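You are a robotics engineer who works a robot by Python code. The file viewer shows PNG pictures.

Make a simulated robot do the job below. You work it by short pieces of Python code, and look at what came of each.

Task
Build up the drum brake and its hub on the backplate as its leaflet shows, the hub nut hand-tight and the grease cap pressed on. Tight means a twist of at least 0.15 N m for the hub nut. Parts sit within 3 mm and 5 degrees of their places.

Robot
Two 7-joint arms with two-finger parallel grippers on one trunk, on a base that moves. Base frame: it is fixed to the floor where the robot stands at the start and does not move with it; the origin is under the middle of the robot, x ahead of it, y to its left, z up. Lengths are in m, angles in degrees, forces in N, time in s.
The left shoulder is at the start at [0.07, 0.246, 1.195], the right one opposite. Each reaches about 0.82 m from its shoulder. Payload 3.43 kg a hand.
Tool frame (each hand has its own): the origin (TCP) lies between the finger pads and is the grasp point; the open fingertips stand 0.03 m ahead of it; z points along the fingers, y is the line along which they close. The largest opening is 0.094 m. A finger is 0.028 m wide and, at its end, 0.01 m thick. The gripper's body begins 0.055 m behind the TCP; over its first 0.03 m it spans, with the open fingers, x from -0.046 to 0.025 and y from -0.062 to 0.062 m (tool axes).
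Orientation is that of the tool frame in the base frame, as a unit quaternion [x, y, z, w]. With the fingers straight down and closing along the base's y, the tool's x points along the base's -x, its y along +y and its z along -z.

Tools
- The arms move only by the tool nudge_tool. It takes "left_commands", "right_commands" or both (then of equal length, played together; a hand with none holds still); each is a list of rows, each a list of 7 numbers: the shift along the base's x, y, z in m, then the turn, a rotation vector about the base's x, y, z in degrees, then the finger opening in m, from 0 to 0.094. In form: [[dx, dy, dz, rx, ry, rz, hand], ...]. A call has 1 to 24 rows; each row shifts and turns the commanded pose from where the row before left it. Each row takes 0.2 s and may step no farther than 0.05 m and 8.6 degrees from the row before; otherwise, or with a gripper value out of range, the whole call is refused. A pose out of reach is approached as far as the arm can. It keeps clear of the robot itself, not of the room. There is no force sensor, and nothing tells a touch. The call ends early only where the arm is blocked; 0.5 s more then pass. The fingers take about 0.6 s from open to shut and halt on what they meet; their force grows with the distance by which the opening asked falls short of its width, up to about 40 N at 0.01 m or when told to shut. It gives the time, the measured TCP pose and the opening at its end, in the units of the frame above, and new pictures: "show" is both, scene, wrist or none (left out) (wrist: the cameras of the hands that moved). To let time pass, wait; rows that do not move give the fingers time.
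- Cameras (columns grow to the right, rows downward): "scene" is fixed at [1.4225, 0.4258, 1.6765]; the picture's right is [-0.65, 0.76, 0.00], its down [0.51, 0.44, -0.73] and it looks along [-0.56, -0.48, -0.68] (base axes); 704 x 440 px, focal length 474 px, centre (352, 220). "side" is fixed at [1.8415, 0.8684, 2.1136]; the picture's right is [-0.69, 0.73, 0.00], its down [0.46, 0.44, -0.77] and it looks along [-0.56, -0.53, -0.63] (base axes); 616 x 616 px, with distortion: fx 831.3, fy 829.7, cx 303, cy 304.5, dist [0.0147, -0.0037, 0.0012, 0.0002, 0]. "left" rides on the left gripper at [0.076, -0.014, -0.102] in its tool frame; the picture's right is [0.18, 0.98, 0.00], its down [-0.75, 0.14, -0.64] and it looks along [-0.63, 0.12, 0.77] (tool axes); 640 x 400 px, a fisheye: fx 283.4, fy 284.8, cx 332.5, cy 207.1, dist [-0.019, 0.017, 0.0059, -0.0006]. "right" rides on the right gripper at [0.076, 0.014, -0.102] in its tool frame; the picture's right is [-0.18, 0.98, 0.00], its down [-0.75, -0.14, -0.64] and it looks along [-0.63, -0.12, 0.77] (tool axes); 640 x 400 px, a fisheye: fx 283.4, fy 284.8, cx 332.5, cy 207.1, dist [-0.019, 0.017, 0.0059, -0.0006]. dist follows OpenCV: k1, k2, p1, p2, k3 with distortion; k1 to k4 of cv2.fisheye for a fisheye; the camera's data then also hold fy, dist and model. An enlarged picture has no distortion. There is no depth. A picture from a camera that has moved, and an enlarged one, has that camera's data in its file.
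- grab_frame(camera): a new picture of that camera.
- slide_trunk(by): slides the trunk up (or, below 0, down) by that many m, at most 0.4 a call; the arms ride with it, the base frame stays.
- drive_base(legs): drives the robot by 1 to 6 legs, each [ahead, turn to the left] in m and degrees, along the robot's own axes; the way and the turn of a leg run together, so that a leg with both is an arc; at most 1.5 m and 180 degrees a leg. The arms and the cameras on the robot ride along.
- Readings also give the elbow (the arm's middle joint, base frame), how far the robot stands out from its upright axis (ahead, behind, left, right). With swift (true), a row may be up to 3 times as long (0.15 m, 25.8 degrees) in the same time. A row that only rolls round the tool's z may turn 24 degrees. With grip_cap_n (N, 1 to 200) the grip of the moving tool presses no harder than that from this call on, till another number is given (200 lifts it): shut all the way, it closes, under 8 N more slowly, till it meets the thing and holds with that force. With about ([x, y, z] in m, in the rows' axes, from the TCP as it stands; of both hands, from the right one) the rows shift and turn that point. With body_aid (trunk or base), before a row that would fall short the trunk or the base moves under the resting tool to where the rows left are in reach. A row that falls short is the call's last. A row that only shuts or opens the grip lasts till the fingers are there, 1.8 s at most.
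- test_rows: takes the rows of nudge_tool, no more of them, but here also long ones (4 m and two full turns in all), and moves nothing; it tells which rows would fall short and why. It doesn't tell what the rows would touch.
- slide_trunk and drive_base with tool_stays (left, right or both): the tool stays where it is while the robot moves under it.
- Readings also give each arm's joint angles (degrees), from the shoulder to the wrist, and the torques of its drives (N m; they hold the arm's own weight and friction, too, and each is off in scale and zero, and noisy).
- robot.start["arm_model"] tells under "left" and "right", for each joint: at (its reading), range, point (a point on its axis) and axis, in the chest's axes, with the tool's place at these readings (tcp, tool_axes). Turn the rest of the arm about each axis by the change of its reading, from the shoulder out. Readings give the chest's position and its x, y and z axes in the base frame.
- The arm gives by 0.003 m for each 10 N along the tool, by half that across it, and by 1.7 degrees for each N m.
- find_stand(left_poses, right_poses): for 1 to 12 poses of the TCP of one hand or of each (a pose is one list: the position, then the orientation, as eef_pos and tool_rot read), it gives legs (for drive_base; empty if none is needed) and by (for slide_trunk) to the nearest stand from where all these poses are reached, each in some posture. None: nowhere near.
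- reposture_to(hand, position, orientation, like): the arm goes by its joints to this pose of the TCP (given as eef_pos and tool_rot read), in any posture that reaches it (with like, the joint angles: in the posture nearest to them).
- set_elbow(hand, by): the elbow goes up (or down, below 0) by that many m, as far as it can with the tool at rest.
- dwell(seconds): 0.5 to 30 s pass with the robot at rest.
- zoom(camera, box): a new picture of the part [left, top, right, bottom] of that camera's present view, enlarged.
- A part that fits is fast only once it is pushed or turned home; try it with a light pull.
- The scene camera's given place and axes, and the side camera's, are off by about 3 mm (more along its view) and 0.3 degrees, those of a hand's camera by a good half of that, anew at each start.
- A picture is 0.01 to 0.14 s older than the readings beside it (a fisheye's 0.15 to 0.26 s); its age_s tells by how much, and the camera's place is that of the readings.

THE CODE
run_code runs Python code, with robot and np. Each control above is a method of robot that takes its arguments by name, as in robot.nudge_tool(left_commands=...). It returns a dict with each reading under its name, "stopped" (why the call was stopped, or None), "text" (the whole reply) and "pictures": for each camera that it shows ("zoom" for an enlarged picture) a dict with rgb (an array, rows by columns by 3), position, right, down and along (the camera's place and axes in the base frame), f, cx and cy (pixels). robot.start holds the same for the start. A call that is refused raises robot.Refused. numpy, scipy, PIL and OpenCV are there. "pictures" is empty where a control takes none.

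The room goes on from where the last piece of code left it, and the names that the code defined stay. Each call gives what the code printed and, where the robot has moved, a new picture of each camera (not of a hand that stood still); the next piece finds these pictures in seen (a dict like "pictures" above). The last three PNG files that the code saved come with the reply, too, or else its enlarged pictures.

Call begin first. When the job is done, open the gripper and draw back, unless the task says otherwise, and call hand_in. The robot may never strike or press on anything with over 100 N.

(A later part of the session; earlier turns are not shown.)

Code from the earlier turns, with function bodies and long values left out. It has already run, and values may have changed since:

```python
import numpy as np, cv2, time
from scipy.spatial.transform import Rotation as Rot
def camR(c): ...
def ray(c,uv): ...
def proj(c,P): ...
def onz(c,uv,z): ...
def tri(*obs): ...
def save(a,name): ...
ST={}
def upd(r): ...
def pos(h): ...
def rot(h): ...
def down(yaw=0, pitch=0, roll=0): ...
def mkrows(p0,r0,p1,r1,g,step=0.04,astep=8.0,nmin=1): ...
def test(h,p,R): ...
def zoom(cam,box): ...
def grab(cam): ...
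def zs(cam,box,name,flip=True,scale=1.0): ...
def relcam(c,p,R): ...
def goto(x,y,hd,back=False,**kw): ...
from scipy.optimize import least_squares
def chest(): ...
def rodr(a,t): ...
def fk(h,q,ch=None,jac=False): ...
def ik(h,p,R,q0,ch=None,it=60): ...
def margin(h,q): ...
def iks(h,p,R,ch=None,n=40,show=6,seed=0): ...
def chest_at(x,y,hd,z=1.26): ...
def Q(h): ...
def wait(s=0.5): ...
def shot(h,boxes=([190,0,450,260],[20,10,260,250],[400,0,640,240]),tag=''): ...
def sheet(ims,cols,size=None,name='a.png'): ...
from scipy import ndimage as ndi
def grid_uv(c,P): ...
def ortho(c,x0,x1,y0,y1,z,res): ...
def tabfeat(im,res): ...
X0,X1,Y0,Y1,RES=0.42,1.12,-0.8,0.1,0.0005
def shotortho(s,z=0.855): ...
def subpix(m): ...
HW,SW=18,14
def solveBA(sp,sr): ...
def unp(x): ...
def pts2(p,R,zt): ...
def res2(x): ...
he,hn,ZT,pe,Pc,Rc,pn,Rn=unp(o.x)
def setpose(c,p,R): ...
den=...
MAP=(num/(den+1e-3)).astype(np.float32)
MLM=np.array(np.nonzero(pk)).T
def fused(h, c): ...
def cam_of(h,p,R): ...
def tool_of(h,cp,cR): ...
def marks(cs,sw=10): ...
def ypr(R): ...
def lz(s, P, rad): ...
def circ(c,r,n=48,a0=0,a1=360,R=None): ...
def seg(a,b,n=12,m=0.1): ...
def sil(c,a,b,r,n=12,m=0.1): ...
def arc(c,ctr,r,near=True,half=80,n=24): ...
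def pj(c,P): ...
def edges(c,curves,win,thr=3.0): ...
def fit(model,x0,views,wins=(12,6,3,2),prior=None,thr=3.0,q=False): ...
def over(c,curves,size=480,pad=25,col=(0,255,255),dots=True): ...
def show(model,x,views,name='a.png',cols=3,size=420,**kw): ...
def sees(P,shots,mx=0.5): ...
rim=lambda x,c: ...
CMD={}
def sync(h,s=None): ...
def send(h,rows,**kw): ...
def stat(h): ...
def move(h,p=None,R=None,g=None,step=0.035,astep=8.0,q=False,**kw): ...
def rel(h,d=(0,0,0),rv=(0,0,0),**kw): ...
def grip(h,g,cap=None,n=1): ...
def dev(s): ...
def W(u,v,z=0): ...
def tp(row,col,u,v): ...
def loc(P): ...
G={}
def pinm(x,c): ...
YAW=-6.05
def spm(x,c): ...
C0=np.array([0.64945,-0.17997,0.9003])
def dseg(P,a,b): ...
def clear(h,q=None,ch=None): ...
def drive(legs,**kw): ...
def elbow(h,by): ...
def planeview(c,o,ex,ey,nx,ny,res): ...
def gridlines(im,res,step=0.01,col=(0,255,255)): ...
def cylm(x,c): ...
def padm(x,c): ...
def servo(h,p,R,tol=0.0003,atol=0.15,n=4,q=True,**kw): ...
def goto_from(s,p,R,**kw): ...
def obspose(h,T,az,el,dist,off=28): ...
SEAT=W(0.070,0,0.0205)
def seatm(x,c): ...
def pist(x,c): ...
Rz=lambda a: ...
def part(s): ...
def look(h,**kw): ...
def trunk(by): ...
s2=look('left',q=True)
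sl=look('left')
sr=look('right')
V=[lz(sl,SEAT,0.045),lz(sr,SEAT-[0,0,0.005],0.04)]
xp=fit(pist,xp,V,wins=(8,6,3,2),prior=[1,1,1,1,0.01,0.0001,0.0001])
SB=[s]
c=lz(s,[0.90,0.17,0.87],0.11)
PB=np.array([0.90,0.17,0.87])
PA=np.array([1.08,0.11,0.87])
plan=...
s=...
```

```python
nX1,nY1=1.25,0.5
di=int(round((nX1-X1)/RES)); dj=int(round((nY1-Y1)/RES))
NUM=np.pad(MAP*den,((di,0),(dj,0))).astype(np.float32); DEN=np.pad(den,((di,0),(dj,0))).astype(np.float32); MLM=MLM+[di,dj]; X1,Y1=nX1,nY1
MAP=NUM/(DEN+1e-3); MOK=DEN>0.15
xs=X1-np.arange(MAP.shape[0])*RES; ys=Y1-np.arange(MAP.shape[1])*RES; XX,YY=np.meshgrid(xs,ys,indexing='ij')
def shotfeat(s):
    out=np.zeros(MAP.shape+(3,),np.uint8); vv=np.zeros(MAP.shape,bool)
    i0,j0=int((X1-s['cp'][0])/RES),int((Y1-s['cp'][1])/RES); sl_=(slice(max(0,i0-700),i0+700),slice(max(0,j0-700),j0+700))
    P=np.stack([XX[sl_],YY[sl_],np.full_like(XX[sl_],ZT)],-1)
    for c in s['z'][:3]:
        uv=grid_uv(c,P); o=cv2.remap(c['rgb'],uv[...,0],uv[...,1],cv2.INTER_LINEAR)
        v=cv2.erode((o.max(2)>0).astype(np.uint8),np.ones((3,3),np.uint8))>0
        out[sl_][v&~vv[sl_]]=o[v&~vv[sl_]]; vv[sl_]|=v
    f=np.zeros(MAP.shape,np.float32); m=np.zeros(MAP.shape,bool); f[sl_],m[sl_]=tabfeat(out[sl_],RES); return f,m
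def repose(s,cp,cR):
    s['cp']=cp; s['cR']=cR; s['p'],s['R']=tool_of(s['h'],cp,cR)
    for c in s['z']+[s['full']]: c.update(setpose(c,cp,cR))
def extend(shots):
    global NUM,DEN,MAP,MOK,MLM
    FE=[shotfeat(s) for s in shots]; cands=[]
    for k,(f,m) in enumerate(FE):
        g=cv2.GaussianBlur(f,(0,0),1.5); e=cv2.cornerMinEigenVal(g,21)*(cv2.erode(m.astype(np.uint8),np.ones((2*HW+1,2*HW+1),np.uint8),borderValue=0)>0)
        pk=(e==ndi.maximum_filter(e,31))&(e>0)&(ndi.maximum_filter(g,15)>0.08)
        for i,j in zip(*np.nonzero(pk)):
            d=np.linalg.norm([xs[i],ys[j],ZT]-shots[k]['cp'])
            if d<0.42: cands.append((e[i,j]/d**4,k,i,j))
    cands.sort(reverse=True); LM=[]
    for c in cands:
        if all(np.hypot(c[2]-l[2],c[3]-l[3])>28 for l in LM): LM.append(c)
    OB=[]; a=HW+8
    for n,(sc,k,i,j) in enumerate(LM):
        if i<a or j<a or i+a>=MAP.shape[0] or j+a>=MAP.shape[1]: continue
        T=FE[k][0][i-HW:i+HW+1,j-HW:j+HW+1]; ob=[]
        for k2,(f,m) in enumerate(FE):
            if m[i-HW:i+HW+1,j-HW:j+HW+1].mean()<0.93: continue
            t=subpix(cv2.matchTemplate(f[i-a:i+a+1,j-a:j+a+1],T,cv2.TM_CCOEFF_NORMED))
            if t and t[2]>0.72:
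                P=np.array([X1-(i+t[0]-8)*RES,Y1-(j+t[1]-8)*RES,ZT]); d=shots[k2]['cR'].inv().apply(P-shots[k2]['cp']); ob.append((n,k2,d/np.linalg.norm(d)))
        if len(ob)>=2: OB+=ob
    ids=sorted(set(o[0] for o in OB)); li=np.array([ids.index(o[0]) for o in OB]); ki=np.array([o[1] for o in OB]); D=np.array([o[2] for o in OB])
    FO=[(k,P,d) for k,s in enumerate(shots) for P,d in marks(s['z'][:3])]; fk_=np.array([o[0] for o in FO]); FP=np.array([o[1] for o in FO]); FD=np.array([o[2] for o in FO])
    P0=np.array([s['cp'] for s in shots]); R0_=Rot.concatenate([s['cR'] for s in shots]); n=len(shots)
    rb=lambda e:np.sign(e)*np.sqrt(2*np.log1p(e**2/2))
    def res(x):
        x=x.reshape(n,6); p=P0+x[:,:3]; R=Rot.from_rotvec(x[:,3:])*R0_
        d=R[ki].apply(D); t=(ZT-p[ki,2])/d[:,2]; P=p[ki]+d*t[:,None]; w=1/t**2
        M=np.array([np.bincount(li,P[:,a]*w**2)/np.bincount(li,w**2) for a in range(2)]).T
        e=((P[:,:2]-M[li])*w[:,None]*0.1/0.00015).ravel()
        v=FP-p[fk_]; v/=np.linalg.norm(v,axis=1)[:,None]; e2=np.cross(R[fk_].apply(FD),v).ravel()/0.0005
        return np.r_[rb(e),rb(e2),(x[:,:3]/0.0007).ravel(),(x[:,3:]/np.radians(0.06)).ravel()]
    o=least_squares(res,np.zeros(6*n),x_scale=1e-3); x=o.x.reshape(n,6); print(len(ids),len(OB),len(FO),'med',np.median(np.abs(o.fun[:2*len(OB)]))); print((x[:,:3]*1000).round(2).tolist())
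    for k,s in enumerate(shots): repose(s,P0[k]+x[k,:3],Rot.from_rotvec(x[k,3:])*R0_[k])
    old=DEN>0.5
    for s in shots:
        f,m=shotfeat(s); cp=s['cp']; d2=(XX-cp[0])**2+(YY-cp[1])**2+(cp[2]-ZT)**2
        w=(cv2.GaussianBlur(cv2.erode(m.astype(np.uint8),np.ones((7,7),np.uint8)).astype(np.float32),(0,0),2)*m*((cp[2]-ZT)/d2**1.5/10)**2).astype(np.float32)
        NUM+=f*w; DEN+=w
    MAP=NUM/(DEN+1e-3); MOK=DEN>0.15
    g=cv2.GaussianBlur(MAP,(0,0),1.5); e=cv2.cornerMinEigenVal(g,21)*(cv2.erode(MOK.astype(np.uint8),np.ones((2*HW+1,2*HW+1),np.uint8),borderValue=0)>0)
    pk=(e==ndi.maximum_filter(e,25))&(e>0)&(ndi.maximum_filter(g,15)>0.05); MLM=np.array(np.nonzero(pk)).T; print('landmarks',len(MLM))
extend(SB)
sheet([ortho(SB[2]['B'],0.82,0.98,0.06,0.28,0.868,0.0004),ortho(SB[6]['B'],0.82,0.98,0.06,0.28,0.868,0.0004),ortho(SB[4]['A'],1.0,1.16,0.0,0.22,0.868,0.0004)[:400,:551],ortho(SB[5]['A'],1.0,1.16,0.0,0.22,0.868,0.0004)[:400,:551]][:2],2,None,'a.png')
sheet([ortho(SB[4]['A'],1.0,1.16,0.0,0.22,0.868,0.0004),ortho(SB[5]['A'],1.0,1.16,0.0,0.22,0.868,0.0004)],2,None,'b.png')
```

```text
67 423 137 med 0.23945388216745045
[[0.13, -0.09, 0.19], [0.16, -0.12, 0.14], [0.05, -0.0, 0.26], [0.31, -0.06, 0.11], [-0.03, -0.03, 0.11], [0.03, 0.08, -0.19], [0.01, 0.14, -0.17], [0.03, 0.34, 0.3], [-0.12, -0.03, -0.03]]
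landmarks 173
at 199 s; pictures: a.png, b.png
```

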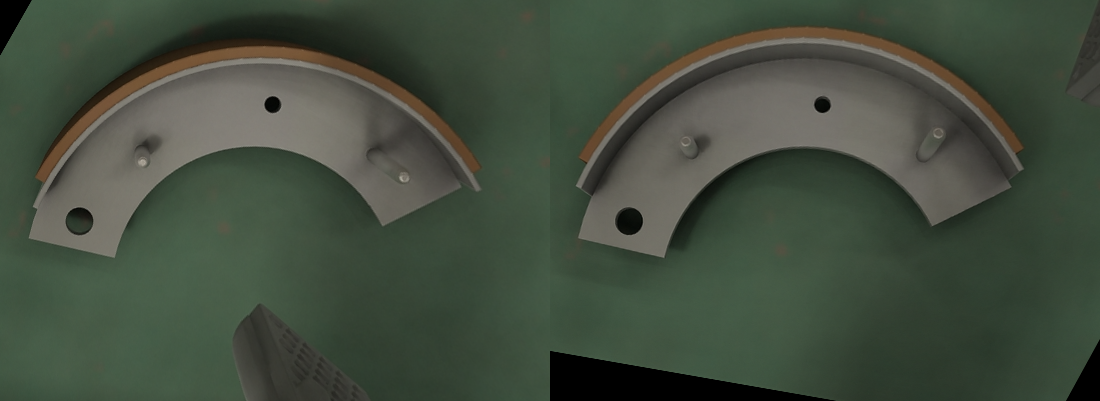

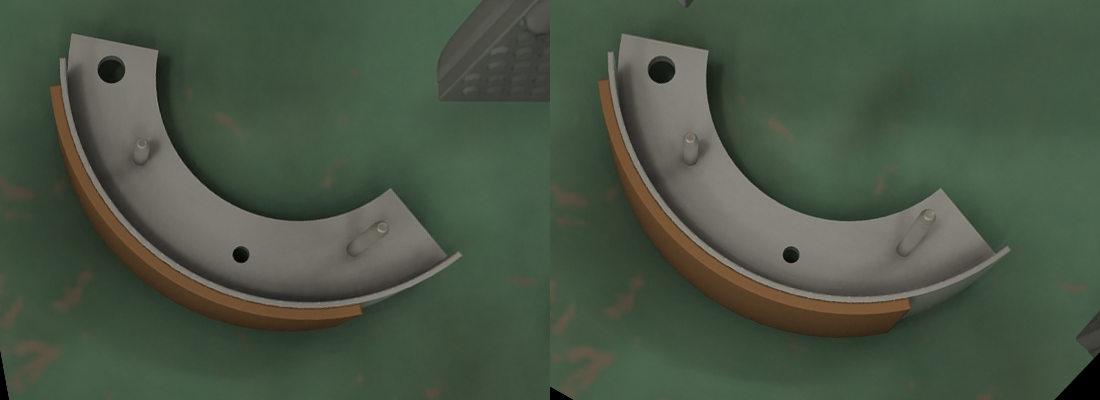

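```python
def opx(u,v,x1,y1,res=0.0004,z=0.868): return np.array([x1-v*res,y1-u*res,z])
AN=np.array([-0.072,0.020,0]); HD=np.array([0,0.0743,0])
def pose2(a,b,la,lb):
    yaw=np.arctan2(*(b-a)[1::-1])-np.arctan2(*(lb-la)[1::-1]); R=Rot.from_euler('z',yaw); t=(a+b)/2-R.apply((la+lb)/2); return [*t,yaw]
def shoe_shape(sg):
    def m(x,c):
        R=Rot.from_euler('z',x[3]); t=np.array(x[:3]); f=lambda P:R.apply(P*np.array([1,sg,1]))+t
        return [f(circ(AN,x[4],24)),f(circ([0,x[6],0],x[5],20)),f(circ([x[12],x[13],0],x[7],40,30,163)),f(circ([x[12],x[13],x[8]],x[9],40,30,155)),f(circ([x[12],x[13],x[8]],x[10],40,45,152)),f(circ([x[12],x[13],x[8]],x[11],40,45,152))]
    return m
xb=pose2(opx(79,221,0.98,0.28),opx(272.5,104.5,0.98,0.28),AN,HD); xa=pose2(opx(111,69.5,1.16,0.22),opx(241,255,1.16,0.22),AN*[1,-1,1],HD*[1,-1,1])
sh0=[0.0056,0.0033,0.0743,0.057,0.014,0.092,0.094,0.099,0,0]
VB=[s['B'] for s in (SB[1],SB[2],SB[3],SB[6],SB[7])]; VA=[s['A'] for s in (SB[2],SB[4],SB[5],SB[6],SB[8])]
xB=fit(shoe_shape(1),xb+sh0,VB,wins=(4,3,2,2)); xA=fit(shoe_shape(-1),xa+sh0,VA,wins=(4,3,2,2))
sheet([over(c,shoe_shape(1)(xB,c),600) for c in VB[1:4:2]]+[over(c,shoe_shape(-1)(xA,c),600) for c in VA[1:3]],2)
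def tri_o(obs,x1,y1):
    return tri(*[(c,pj(c,opx(u,v,x1,y1)[None])[0]) for c,u,v in obs])
for nm,x,obs,x1,y1 in [('B long',xB,[(SB[2]['B'],404,178),(SB[6]['B'],938.5-550,134)],0.98,0.28),('B short',xB,[(SB[2]['B'],143,162),(SB[6]['B'],686-550,141)],0.98,0.28),('A long',xA,[(SB[4]['A'],382.5,229),(SB[5]['A'],929-550,215.5)],1.16,0.22),('A short',xA,[(SB[4]['A'],143,143),(SB[5]['A'],690.5-550,137)],1.16,0.22)]:
    p,e=tri_o(obs,x1,y1); print(nm,Rot.from_euler('z',-x[3]).apply(p-x[:3]),e)
```

```text
fit [0.86413, 0.17905, 0.86804, -1.67735, 0.0055, 0.00322, 0.07457, 0.05714, 0.0143, 0.09236, 0.09438, 0.09876, 0.00035, 0.00022] sd [0.06 0.04 0.04 0.73 0.02 0.02 0.07 0.04 0.06 0.05 0.05 0.05 0.04 0.08] n 991 / 1020 med px 0.20
fit [1.12941, 0.1009, 0.86799, -1.88186, 0.0055, 0.00325, 0.07464, 0.0572, 0.01412, 0.09237, 0.09451, 0.09908, 0.00046, 0.00029] sd [0.09 0.02 0.06 0.74 0.02 0.02 0.07 0.05 0.08 0.05 0.05 0.05 0.04 0.09] n 976 / 1020 med px 0.09
B long [0.0424 0.0584 0.0292] [0. 0.]
B short [-0.0498  0.0502  0.0148] [0. 0.]
A long [ 0.042  -0.0601  0.0311] [0. 0.]
A short [-0.0496 -0.0505  0.015 ] [0.0001 0.0001]
at 199 s; pictures: a.png
```

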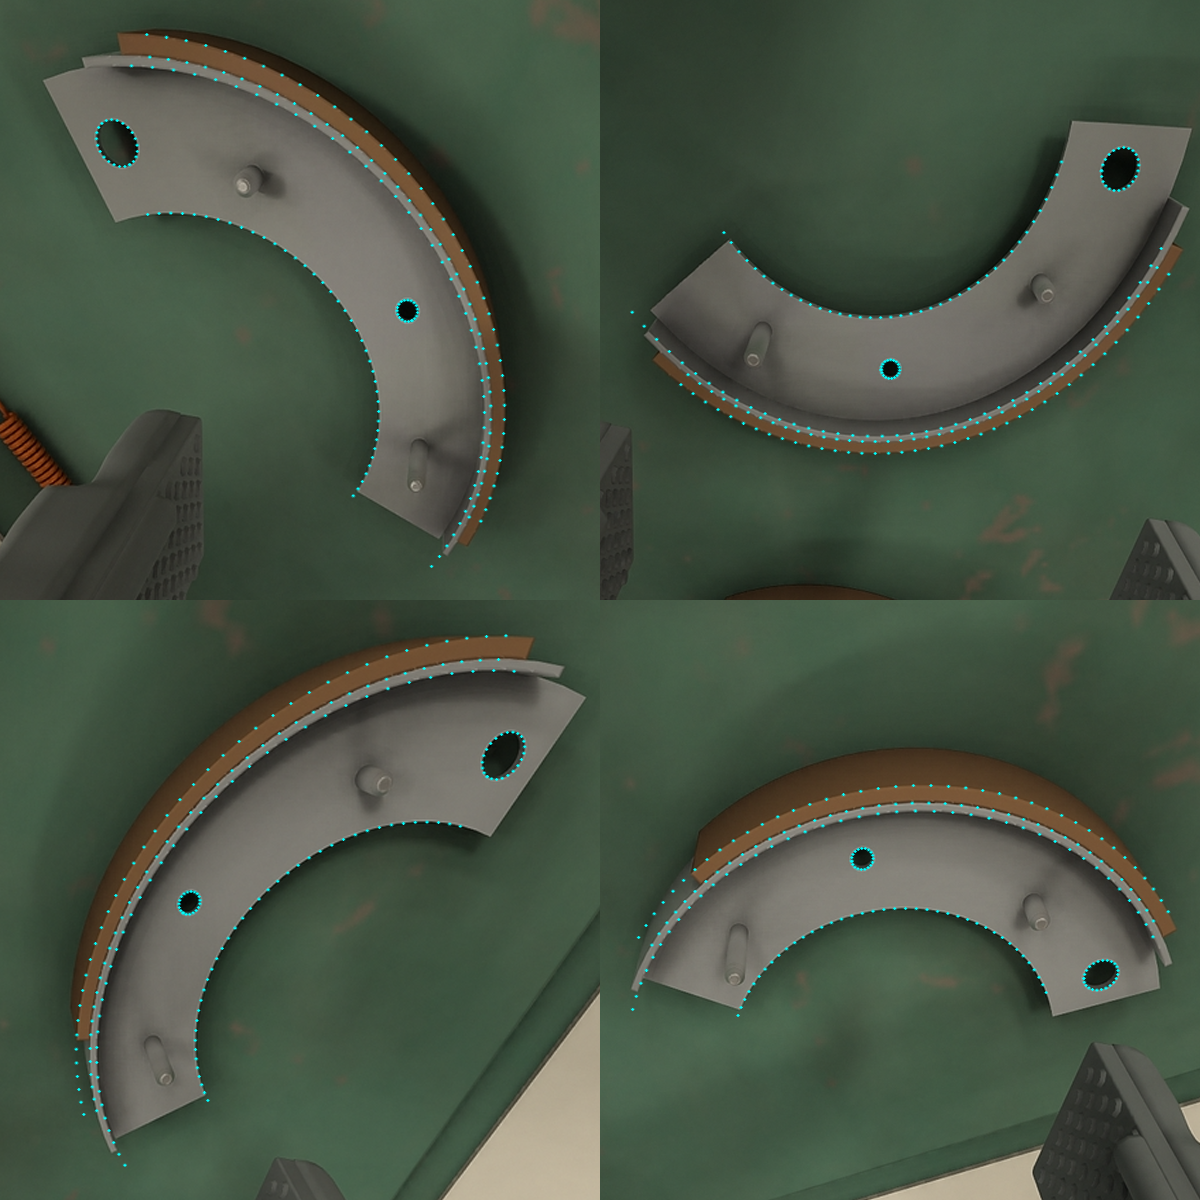

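```python
def shoe_grasp(x,sg,ang=100,tip=0.009):
    yaw=np.degrees(x[3]); p=np.array([x[0],x[1],x[2]-0.0177+tip+0.0285])+Rz(yaw+sg*ang).apply([0.0771,0,0])+Rz(yaw).apply([0.0004,sg*0.00025,0])
    return p,down(yaw+sg*(ang+90)-180)
def family(h,p,R,ch=None,q0=None):
    out=[(m,q,el) for m,q,el in iks(h,p,R,ch,n=60,show=0) if q[5]<0 and q[2]>-5]
    out.sort(key=lambda o:o[2][2])
    for m,q,el in out[::max(1,len(out)//7)]: print('  m %.0f'%m,np.round(q),el.round(2),clear(h,q,ch))
pB,RB=shoe_grasp(xB,1); pA,RA=shoe_grasp(xA,-1); print(pB,ypr(RB),pA,ypr(RA))
family('left',pB,RB); print(); family('left',pA,RA)
print(); family('left',pB,RB,chest_at(0.33,-0.22,-24))
```

```text
[0.9413 0.1839 0.8878] [-86.11  -0.     0.  ] [1.0609 0.1366 0.8878] [-117.82   -0.      0.  ]
  m 0 [ 15.  79. 147.  84. -75. -85. -37.] [0.64 0.29 1.19] [0.1   0.044 0.242]
  m 4 [ 18.  80. 143.  84. -74. -84. -37.] [0.64 0.29 1.19] [0.102 0.047 0.242]
  m 5 [ 19.  80. 142.  84. -74. -84. -37.] [0.64 0.29 1.19] [0.103 0.048 0.242]
  m 8 [ 21.  80. 139.  84. -74. -83. -37.] [0.65 0.29 1.2 ] [0.104 0.05  0.242]
  m 16 [ 28.  81. 131.  84. -73. -81. -38.] [0.65 0.29 1.2 ] [0.107 0.055 0.242]
  m 60 [ 88.  82.  63.  84. -67. -73. -41.] [0.66 0.28 1.24] [0.129 0.081 0.242]
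  m 60 [101.  81.  48.  84. -65. -70. -42.] [0.67 0.28 1.24] [0.136 0.088 0.242]
  m 58 [112.  79.  35.  84. -63. -67. -43.] [0.67 0.28 1.25] [0.144 0.096 0.242]
  m 45 [125.  72.  14.  84. -55. -59. -47.] [0.69 0.26 1.28] [0.168 0.118 0.242]
  m 42 [128.  67.   7.  84. -50. -54. -51.] [0.7  0.25 1.3 ] [0.18  0.13  0.242]
  m 42 [128.  63.   2.  84. -45. -51. -54.] [0.7  0.24 1.31] [0.186 0.138 0.242]

  m 2 [  49.   46.  145.   41.  -93. -101.  -79.] [0.73 0.16 1.13] [0.028 0.035 0.365]
  m 2 [  49.   46.  145.   41.  -93. -101.  -79.] [0.73 0.16 1.13] [0.029 0.036 0.365]
  m 39 [ 67.  53.  97.  41. -65. -86. -81.] [0.74 0.17 1.18] [0.072 0.076 0.365]
  m 39 [ 84.  51.  56.  41. -41. -75. -88.] [0.75 0.16 1.21] [0.106 0.114 0.365]
  m 39 [ 89.  48.  42.  41. -30. -71. -92.] [0.76 0.15 1.23] [0.116 0.127 0.365]
  m 39 [ 89.  48.  41.  41. -30. -71. -92.] [0.76 0.15 1.23] [0.116 0.128 0.365]
  m 39 [ 90.  47.  38.  41. -27. -70. -93.] [0.76 0.15 1.23] [0.118 0.131 0.365]

  m 0 [ 11.  82. 147.  75. -70. -80. -50.] [0.63 0.23 1.21] [0.115 0.057 0.242]
  m 11 [ 20.  83. 136.  75. -69. -78. -51.] [0.64 0.22 1.21] [0.12  0.063 0.242]
  m 18 [ 26.  84. 129.  75. -68. -77. -51.] [0.64 0.22 1.22] [0.122 0.066 0.242]
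  m 21 [ 29.  84. 126.  75. -67. -76. -51.] [0.64 0.22 1.22] [0.123 0.067 0.242]
  m 23 [ 30.  84. 124.  75. -67. -76. -52.] [0.64 0.22 1.22] [0.123 0.068 0.242]
  m 58 [ 62.  85.  89.  75. -64. -73. -53.] [0.65 0.22 1.23] [0.131 0.077 0.242]
  m 63 [ 97.  84.  50.  75. -61. -69. -55.] [0.65 0.22 1.25] [0.141 0.088 0.242]
  m 52 [118.  79.  23.  75. -55. -63. -58.] [0.66 0.21 1.27] [0.155 0.103 0.242]
  m 46 [124.  76.  13.  75. -51. -60. -60.] [0.67 0.2  1.28] [0.165 0.113 0.242]
  m 44 [126.  72.   6.  75. -45. -56. -64.] [0.68 0.19 1.29] [0.176 0.123 0.242]
  m 44 [126.  71.   4.  75. -44. -55. -65.] [0.68 0.19 1.29] [0.178 0.126 0.242]
at 199 s; pictures: none, as the robot has not moved
```

```python
def safemove(h,p,R=None,g=None,seg_=0.05,cmin=0.12,**kw):
    p=np.array(p,float); R=CMD[h][1] if R is None else R
    for it in range(30):
        p0,r0=CMD[h]; d=np.linalg.norm(p-p0); rv=(R*r0.inv()).as_rotvec(); k=min(1,seg_/max(d,1e-9),np.radians(40)/max(np.linalg.norm(rv),1e-9))
        move(h,p0+(p-p0)*k,Rot.from_rotvec(rv*k)*r0,g=g,q=True,**kw); cl=clear(h)
        if cl[:2].min()<cmin and k<1:
            c_=CMD[h]; upd(robot.set_elbow(hand=h,by=0.04)); print('  elbow up',cl,clear(h))
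            if clear(h)[:2].min()<0.085: raise RuntimeError('leaflet too near')
        if k>=1: break
    stat(h); print('  clear',clear(h))
def shoem(sg,holes_only=False):
    def m(x,c):
        R=Rot.from_rotvec([x[4],x[5],0])*Rot.from_euler('z',x[3]); t=np.array(x[:3]); f=lambda P:R.apply(P*np.array([1,sg,1]))+t; o=[0.0004,0.00025,0]; o2=[0.0004,0.00025,0.0142]
        L=[f(circ(AN,0.0055,24)),f(circ([0,0.0746,0],0.00324,20))]
        return L if holes_only else L+[f(circ(o,0.05717,30,36,163)),f(circ(o2,0.09236,24,36,152)),f(circ(o2,0.09445,24,52,150)),f(circ(o2,0.0989,24,52,150))]
    return m
upd(robot.set_elbow(hand='left',by=0.08)); sync('left')
safemove('left',pB+[0,0,0.06],RB,g=0.064)
s=look('left'); c=lz(s,[0.91,0.19,0.87],0.10)
xB=fit(shoem(1),[*xB[:4],0,0],[c],wins=(8,4,2,2),prior=[1,1,0.0002,1,0.001,0.001]); show(shoem(1),xB,[c],size=600)
```

```text
left pos [0.9389 0.187  0.9432] ypr [-86.35   0.16  -0.17] err [-2.4  3.1 -4.6] g 0.0641 q [149  86   9  91 -64 -80 -38] el [0.65 0.29 1.26]
  clear [0.162 0.107 0.23 ]
look left n 35 tcp [0.9412 0.1875 0.9444] ypr [-86.21   0.18  -0.2 ] corr [2.45 0.53 0.16] sd [0.08 0.1  0.07] res 0.38 g 0.0641
fit [0.86404, 0.17905, 0.86785, -1.67807, -0.0001, 5e-05] sd [0.03 0.05 0.1  0.78 0.94 0.93] n 143 / 146 med px 0.17
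at 204 s; pictures: scene, left, side, a.png
```

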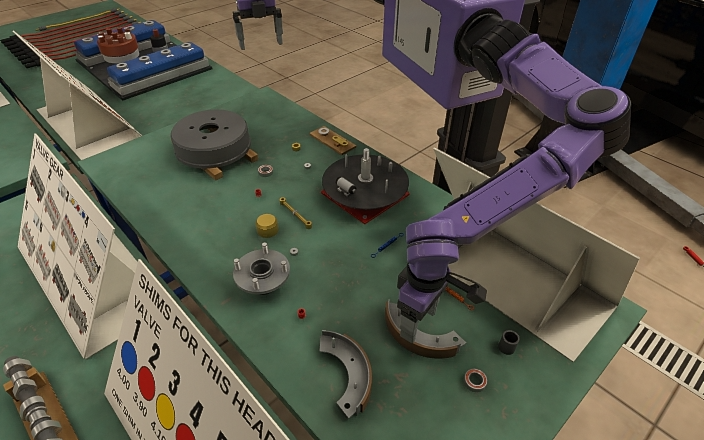

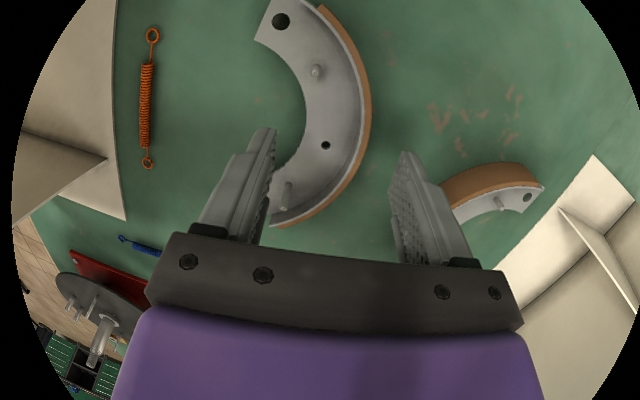

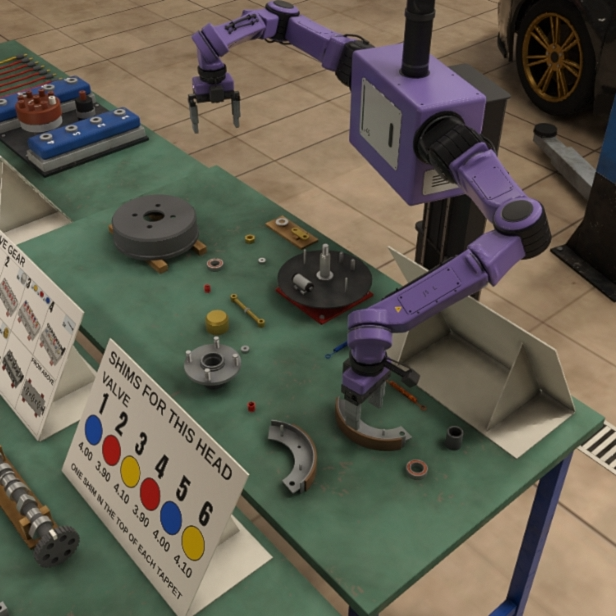

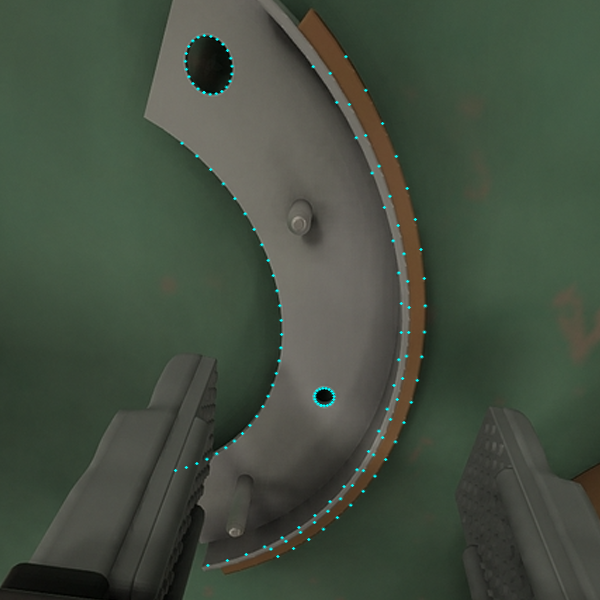

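```python
upd(robot.set_elbow(hand='left',by=0.04)); sync('left'); print(clear('left'),Q('left'))
pB,RB=shoe_grasp(xB,1)
s=look('left'); goto_from(s,pB+[0,0,0.012],RB,step=0.012); print(clear('left'))
s=look('left'); goto_from(s,pB,RB,step=0.006)
s=servo('left',pB,RB,tol=0.0006,atol=0.3,n=3); print(clear('left'))
grip('left',0.05); grip('left',0.0,cap=35)
rel('left',[0,0,0.03],step=0.008)
def inhand(s,x):
    R=Rot.from_rotvec([x[4],x[5],0])*Rot.from_euler('z',x[3]); return s['R'].inv().apply(np.array(x[:3])-s['p']),s['R'].inv()*R
def outhand(s,IH):
    t=s['p']+s['R'].apply(IH[0]); R=s['R']*IH[1]; z=R.apply([0,0,1]); rv=np.cross([0,0,1],z); yaw=(Rot.from_rotvec(rv).inv()*R).as_rotvec()[2]
    return np.array([*t,yaw,rv[0],rv[1]])
IH=inhand(s,xB)
s=look('left'); x0=outhand(s,IH); c=lz(s,[0.92,0.20,0.90],0.09); c2=lz(s,x0[:3]+Rz(np.degrees(x0[3])).apply(AN),0.03)
x=fit(shoem(1),x0,[c,c2],wins=(8,4,2,2),prior=[0.003,0.003,0.001,0.03,0.02,0.02]); print((x-x0)*1000); show(shoem(1),x,[c],size=600)
```

```text
[0.188 0.129 0.23 ] [152.7  77.9  -2.5  90.7 -58.2 -70.8 -42.1]
look left n 35 tcp [0.9414 0.1875 0.9445] ypr [-86.17   0.18  -0.2 ] corr [ 2.59  0.86 -0.06] sd [0.08 0.1  0.07] res 0.37 g 0.0641
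left pos [0.941  0.1814 0.901 ] ypr [-86.27  -0.16   0.01] err [ 2.7 -1.8  1.5] g 0.0641 q [132  74   8  87 -58 -60 -46] el [0.69 0.26 1.29]
[0.18  0.123 0.234]
look left n 26 tcp [0.9422 0.1829 0.9009] ypr [-86.22  -0.11   0.09] corr [ 1.64  1.39 -0.71] sd [0.07 0.08 0.05] res 0.42 g 0.0641
left pos [0.939  0.1821 0.8909] ypr [-86.27  -0.16   0.01] err [ 1.7 -2.1  4.7] g 0.0641 q [129  72  10  86 -57 -58 -47] el [0.69 0.26 1.29]
  servo n 22 err mm [-0.39  0.45 -1.61] deg [-0.17  0.06  0.09]
  servo n 22 err mm [ 0.1  -0.58 -0.56] deg [ 0.62  0.01 -0.42]
  servo n 21 err mm [-0.13  0.77 -0.04] deg [-0.35  0.08  0.21]
  servo n 21 err mm [-0.13  0.86 -0.09] deg [-0.36  0.07  0.21]
[0.177 0.12  0.234]
left grip 0.0499
left grip 0.0423
left pos [0.9383 0.1812 0.9156] ypr [-86.35   0.16  -0.01] err [ 1.4 -3.6  1.6] g 0.0423 q [139  77   6  89 -59 -65 -44] el [0.67 0.27 1.29]
look left n 27 tcp [0.941  0.1842 0.9159] ypr [-86.38   0.22  -0.07] corr [2.11 1.36 0.14] sd [0.08 0.09 0.06] res 0.43 g 0.0423
fit [0.86427, 0.17883, 0.89651, -1.66053, 0.00446, -0.0005] sd [0.03 0.04 0.1  0.78 2.62 1.88] n 167 / 292 med px 0.18
[ 0.5597 -1.3562  0.2769 18.01   14.8143 -2.8653]
at 215 s; pictures: scene, left, side, a.png
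```

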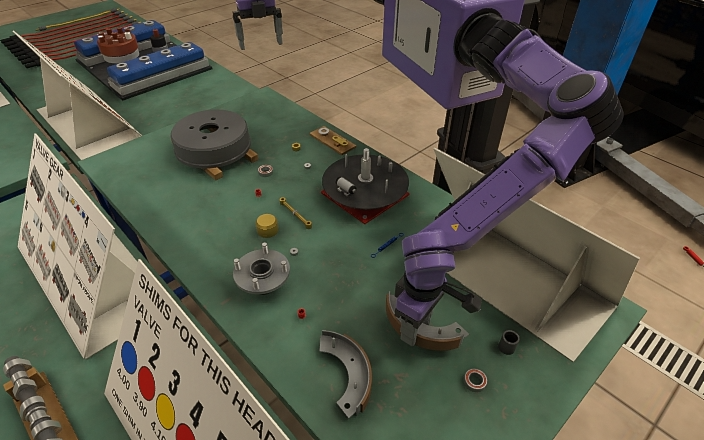

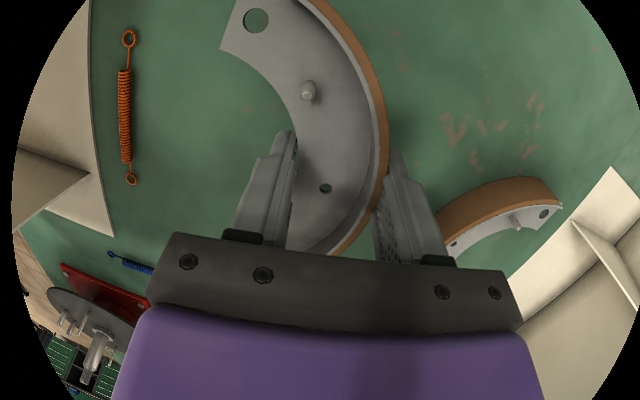

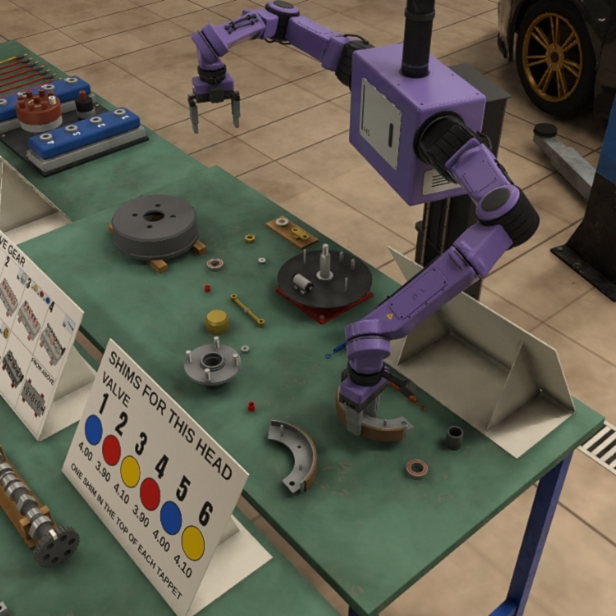

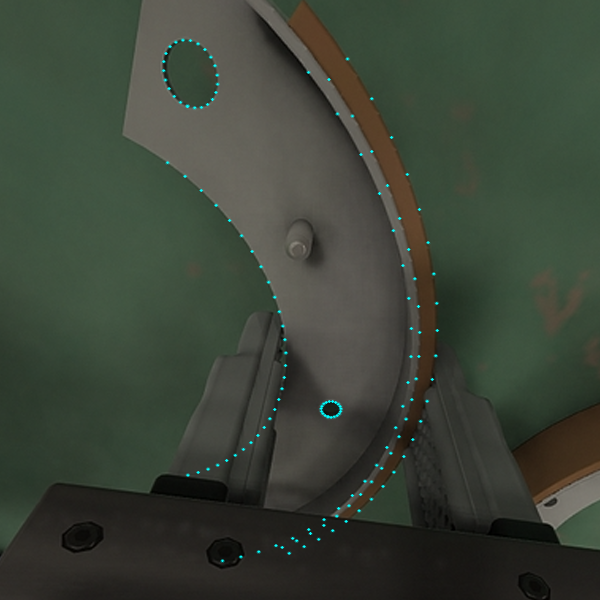

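```python
IH=inhand(s,x)
def target_tool(IH,t,R):
    Rt=R*IH[1].inv(); return np.array(t)-Rt.apply(IH[0]),Rt
pT,RT=target_tool(IH,W(0,0,0.0177),Rz(YAW)); print(pT,ypr(RT))
safemove('left',[0.94,0.15,1.05],down(-86)); safemove('left',[0.90,-0.08,1.12],down(-60))
for b in [(0.22,-0.15,-6),(0.19,-0.21,-6),(0.19,-0.27,-6)]:
    print(b); family('left',pT,RT,chest_at(*b))
```

```text
[ 0.6452 -0.1031  0.9373] [ 2.71  0.48 -0.12]
left pos [0.9427 0.1504 1.0526] ypr [-85.95   0.17   0.16] err [2.7 0.4 2.6] g 0.0423 q [166  59 -13  97 -39 -72 -42] el [0.66 0.25 1.39]
  clear [0.239 0.22  0.237]
left pos [ 0.9018 -0.0823  1.126 ] ypr [-59.9   -0.17   0.3 ] err [ 1.8 -2.3  6. ] g 0.0423 q [154  28  11 104 -18 -67   2] el [0.68 0.11 1.48]
  clear [0.243 0.289 0.231]
(0.22, -0.15, -6)
  m 0 [  18.   10.  147.  110.  -86. -163.  122.] [0.42 0.11 0.99] [0.18  0.092 0.12 ]
  m 0 [  18.   10.  147.  110.  -86. -163.  122.] [0.42 0.11 0.99] [0.18  0.092 0.12 ]
  m 2 [  19.   12.  145.  110.  -86. -161.  122.] [0.43 0.12 1.  ] [0.177 0.089 0.12 ]
  m 34 [ 96.  32.  61. 110. -73. -76. 107.] [0.58 0.19 1.27] [0.2   0.077 0.12 ]
  m 34 [ 97.  31.  60. 110. -72. -74. 107.] [0.58 0.19 1.28] [0.204 0.078 0.12 ]
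  m 34 [112.  21.  43. 110. -64. -56. 100.] [0.58 0.14 1.35] [0.258 0.097 0.12 ]
  m 29 [123.   6.  30. 110. -49. -38.  86.] [0.56 0.08 1.4 ] [0.308 0.113 0.12 ]
  m 26 [125.   3.  28. 110. -45. -35.  82.] [0.56 0.06 1.41] [0.316 0.115 0.12 ]
  m 2 [134. -21.  14. 110.  16. -25.  31.] [ 0.5  -0.04  1.43] [0.352 0.121 0.12 ]
  m 5 [133. -18.  16. 110.   7. -24.  38.] [ 0.51 -0.03  1.43] [0.348 0.121 0.12 ]
(0.19, -0.21, -6)
  m 0 [  22.   24.  147.  109.  -86. -148.  109.] [0.41 0.12 1.02] [0.199 0.094 0.12 ]
  m 0 [  22.   24.  147.  109.  -86. -148.  109.] [0.41 0.12 1.02] [0.199 0.094 0.12 ]
  m 0 [  22.   24.  147.  109.  -86. -148.  109.] [0.41 0.12 1.02] [0.199 0.094 0.12 ]
  m 1 [  24.   25.  146.  109.  -85. -146.  109.] [0.42 0.12 1.02] [0.199 0.092 0.12 ]
  m 35 [ 92.  43.  66. 109. -74. -80.  98.] [0.52 0.18 1.26] [0.225 0.085 0.12 ]
  m 35 [ 94.  42.  63. 109. -73. -78.  98.] [0.52 0.18 1.27] [0.229 0.086 0.12 ]
  m 35 [114.  29.  38. 109. -64. -55.  89.] [0.54 0.13 1.35] [0.281 0.103 0.12 ]
  m 35 [121.  20.  30. 109. -56. -45.  82.] [0.53 0.09 1.38] [0.306 0.111 0.12 ]
  m 30 [127.   7.  20. 109. -38. -32.  66.] [0.52 0.03 1.41] [0.335 0.119 0.12 ]
  m 0 [133. -23.   2. 109.  42. -29.   2.] [ 0.48 -0.11  1.42] [0.375 0.121 0.12 ]
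  m 17 [130.  -6.  12. 109.  -8. -25.  40.] [ 0.51 -0.03  1.43] [0.354 0.121 0.12 ]
  m 17 [130.  -6.  12. 109.  -8. -25.  40.] [ 0.51 -0.03  1.43] [0.354 0.121 0.12 ]
(0.19, -0.27, -6)
  m 0 [  22.   38.  147.  113.  -84. -135.  101.] [0.41 0.12 1.05] [0.221 0.097 0.12 ]
  m 0 [  22.   38.  147.  113.  -84. -135.  101.] [0.41 0.12 1.05] [0.221 0.097 0.12 ]
  m 0 [  22.   38.  147.  113.  -84. -135.  101.] [0.41 0.12 1.05] [0.221 0.097 0.12 ]
  m 0 [  22.   38.  147.  113.  -84. -135.  101.] [0.41 0.12 1.05] [0.221 0.097 0.12 ]
  m 31 [ 87.  55.  70. 113. -76. -84.  92.] [0.49 0.17 1.24] [0.247 0.091 0.12 ]
  m 31 [ 93.  54.  63. 113. -75. -79.  91.] [0.49 0.17 1.26] [0.251 0.093 0.12 ]
  m 31 [120.  35.  30. 113. -64. -51.  81.] [0.51 0.1  1.36] [0.302 0.109 0.12 ]
  m 31 [121.  34.  28. 113. -64. -50.  80.] [0.52 0.09 1.37] [0.305 0.11  0.12 ]
  m 31 [129.  15.  14. 113. -42. -31.  60.] [0.52 0.01 1.42] [0.342 0.12  0.12 ]
  m 31 [130.  11.  12. 113. -35. -28.  54.] [ 0.52 -0.01  1.42] [0.347 0.121 0.12 ]
  m 29 [131.   6.   9. 113. -23. -25.  43.] [ 0.51 -0.03  1.43] [0.355 0.121 0.12 ]
at 222 s; pictures: scene, left, side
```

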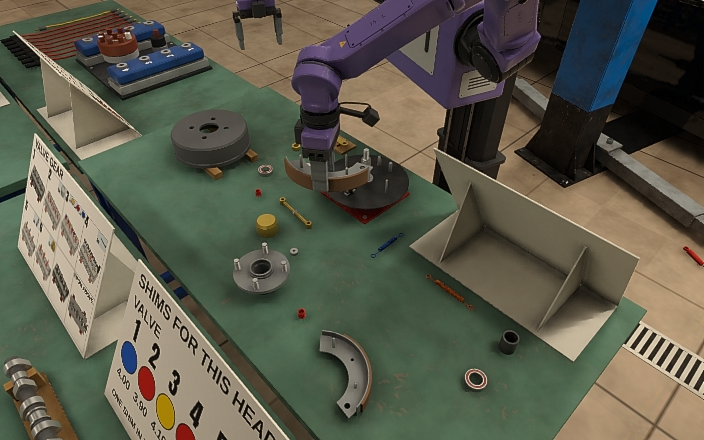

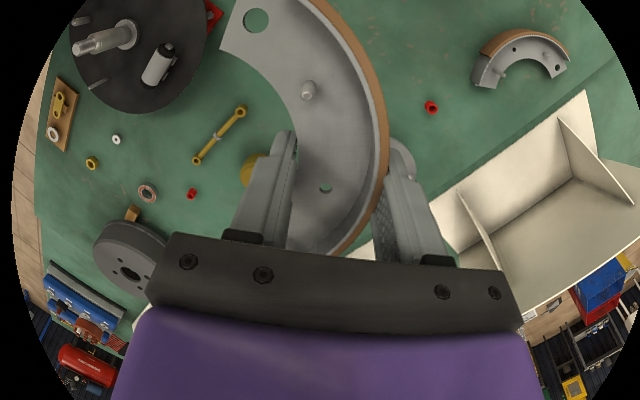

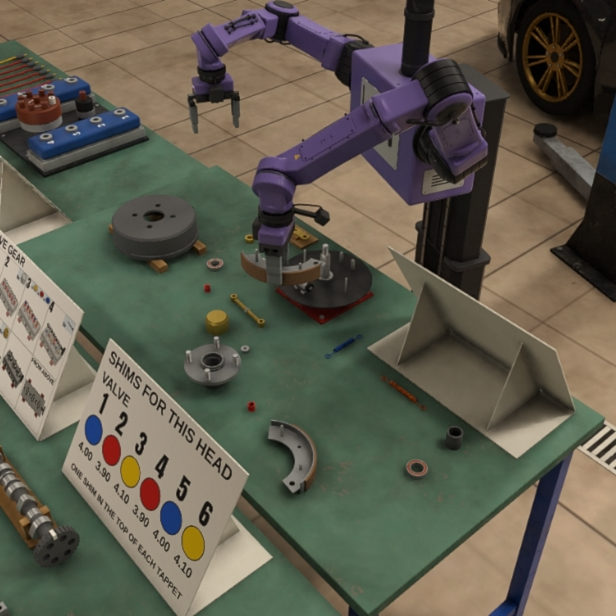

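```python
move('left',[0.80,-0.27,1.21],down(-50))
drive([[0,39],[-0.135,0],[0,-19]]); stat('left'); stat('right')
safemove('left',[0.66,-0.13,1.16],down(-10))
safemove('left',pT+[0,0,0.10],RT)
print(ST['trunk travel left (down, up)'])
```

```text
left pos [ 0.799  -0.2695  1.2121] ypr [-50.05  -0.2    0.16] err [-1.   0.5  2.1] g 0.0423 q [156   4  30  96   6 -78  30] el [ 0.62 -0.01  1.51]
drive None [0.199, -0.1816, -3.9] chest [0.1979, -0.1829, 1.2569]
left pos [ 0.6809 -0.132   1.2121] ypr [-29.55  -0.09   0.33] err [-0.4  0.2 -0.3] g 0.0423 q [157   4  30  96   6 -78  30] el [0.42 0.05 1.52]
right pos [ 0.6083 -0.5164  1.1539] ypr [80.92  0.34 -0.14] err [-0.3  0.7 -0.6] g 0.0938 q [ 109   73   84  117  -38 -121    1] el [ 0.34 -0.71  1.29]
left pos [ 0.6596 -0.1315  1.1594] ypr [-9.98  0.03 -0.34] err [-0.4 -1.5 -0.6] g 0.0423 q [158  -1  26 105   8 -65  42] el [0.41 0.03 1.52]
  clear [0.426 0.277 0.153]
left pos [ 0.6437 -0.1035  1.0378] ypr [ 2.64  0.34 -0.01] err [-1.5 -0.4  0.5] g 0.0423 q [148  -7  19 114   3 -40  43] el [0.46 0.   1.49]
  clear [0.41  0.169 0.122]
[-0.838, 0.002]
at 233 s; pictures: scene, right, left, side
```

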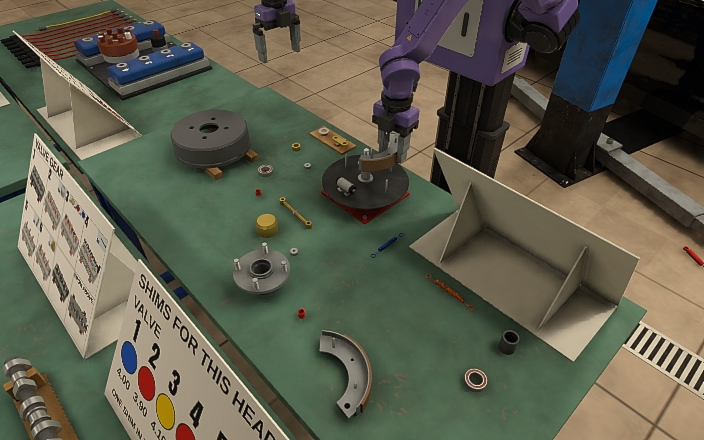

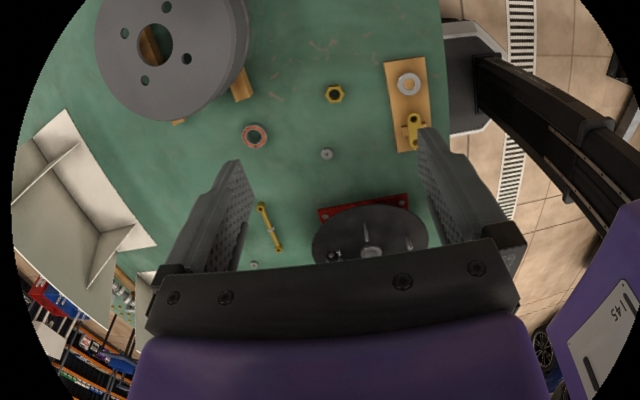

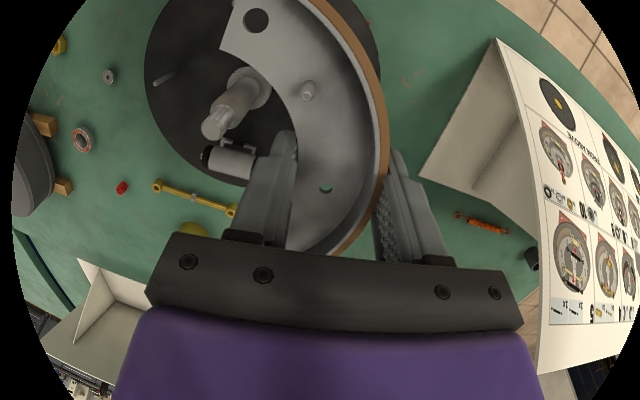

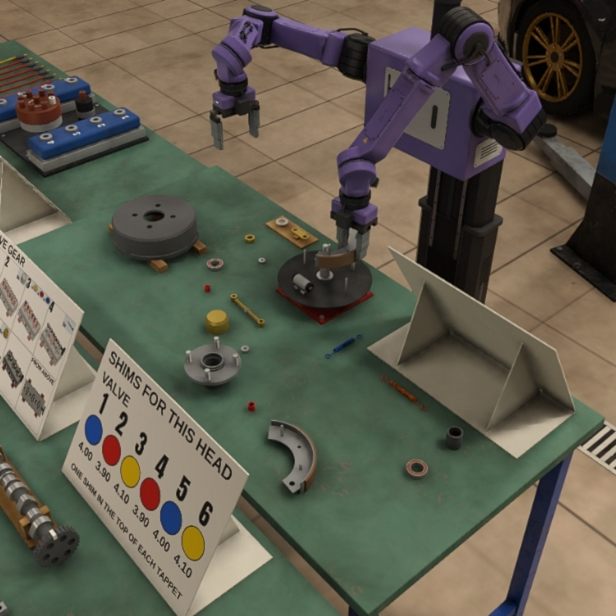

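```python
elbow('left',-0.05)
move('left',pT+[0,0,0.036],RT,step=0.015); print(clear('left'))
p,R=obspose('right',W(-0.02,0.06,0.04),118,35,0.29); print(p,ypr(R))
move('right',[0.70,-0.40,1.13],down(100,10)); move('right',p,R)
def shoe_look(sg,IH,obs='right',q=False):
    sl=look('left'); sr=look(obs); x0=outhand(sl,IH); f=lambda P:x0[:3]+Rz(np.degrees(x0[3])).apply(np.array(P)*[1,sg,1])
    V=[lz(sl,f([-0.03,0.06,0]),0.075),lz(sl,f(HD),0.025),lz(sr,f([-0.02,0.055,0]),0.085),lz(sr,f(HD),0.03),lz(sr,f(AN),0.03)]
    x=fit(shoem(sg),x0,V,wins=(6,4,2,2),prior=[0.003,0.003,0.002,0.03,0.02,0.02]); print('  vs predicted',((x-x0)*1000).round(2))
    return sl,x,V
def shoe_err(x,sg):
    R=Rot.from_rotvec([x[4],x[5],0])*Rot.from_euler('z',x[3]); a=x[:3]+R.apply(AN*[1,sg,1]); b=x[:3]+R.apply([0,sg*0.0746,0])
    ea=(G['aL' if sg>0 else 'aR'][:2]-a[:2])*1000; eb=(G['hL' if sg>0 else 'hR'][:2]-b[:2])*1000
    print('  anchor err',ea.round(2),'hold err',eb.round(2),'z',(a[2]-C0[2]).round(4),(b[2]-C0[2]).round(4),'tilt',np.degrees(x[4:6]).round(2)); return ea,eb
sl,x,V=shoe_look(1,IH); shoe_err(x,1); sheet([over(c,shoem(1)(x,c),600) for c in (V[0],V[2])],2)
```

```text
left pos [ 0.6439 -0.1034  1.0379] ypr [ 2.64  0.34 -0.01] err [-0.4 -0.5 -0.4] g 0.0425 q [136  18  36 114 -38 -55  80] el [0.5  0.12 1.44]
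left pos [ 0.646  -0.1035  0.9722] ypr [ 2.41  0.34 -0.01] err [ 0.8 -0.4 -1.1] g 0.0425 q [128  13  32 111 -47 -46  81] el [0.53 0.09 1.41]
[0.34  0.132 0.123]
[ 0.7074 -0.2195  1.0519] [118.  27.   0.]
right pos [ 0.701  -0.3995  1.1319] ypr [99.99  9.89  0.36] err [1.  0.5 1.9] g 0.0938 q [ 100   48   88   97  -40 -108  -21] el [ 0.45 -0.64  1.29]
right pos [ 0.7087 -0.2194  1.0547] ypr [117.83  26.82   0.1 ] err [1.3 0.1 2.8] g 0.0938 q [ 84  24  93  80 -43 -95 -40] el [ 0.52 -0.54  1.23]
look left n 14 tcp [ 0.6451 -0.1027  0.972 ] ypr [ 2.52  0.34 -0.13] corr [-0.08 -0.35 -0.06] sd [0.19 0.2  0.12] res 0.32 g 0.0425
look right n 30 tcp [ 0.7092 -0.2191  1.0536] ypr [117.81  26.83  -0.01] corr [ 0.01  1.22 -0.48] sd [0.18 0.16 0.13] res 0.28 g 0.0938
fit [0.64875, -0.17962, 0.95302, -0.10787, 4e-05, 0.00031] sd [0.02 0.01 0.05 0.37 0.71 0.57] n 295 / 730 med px 0.37
  vs predicted [-0.34 -0.1   0.38  1.03  0.39 -2.12]
  anchor err [ 0.52 -0.6 ] hold err [ 0.47 -0.64] z 0.0527 0.0527 tilt [0.   0.02]
at 240 s; pictures: scene, right, left, side, a.png
```

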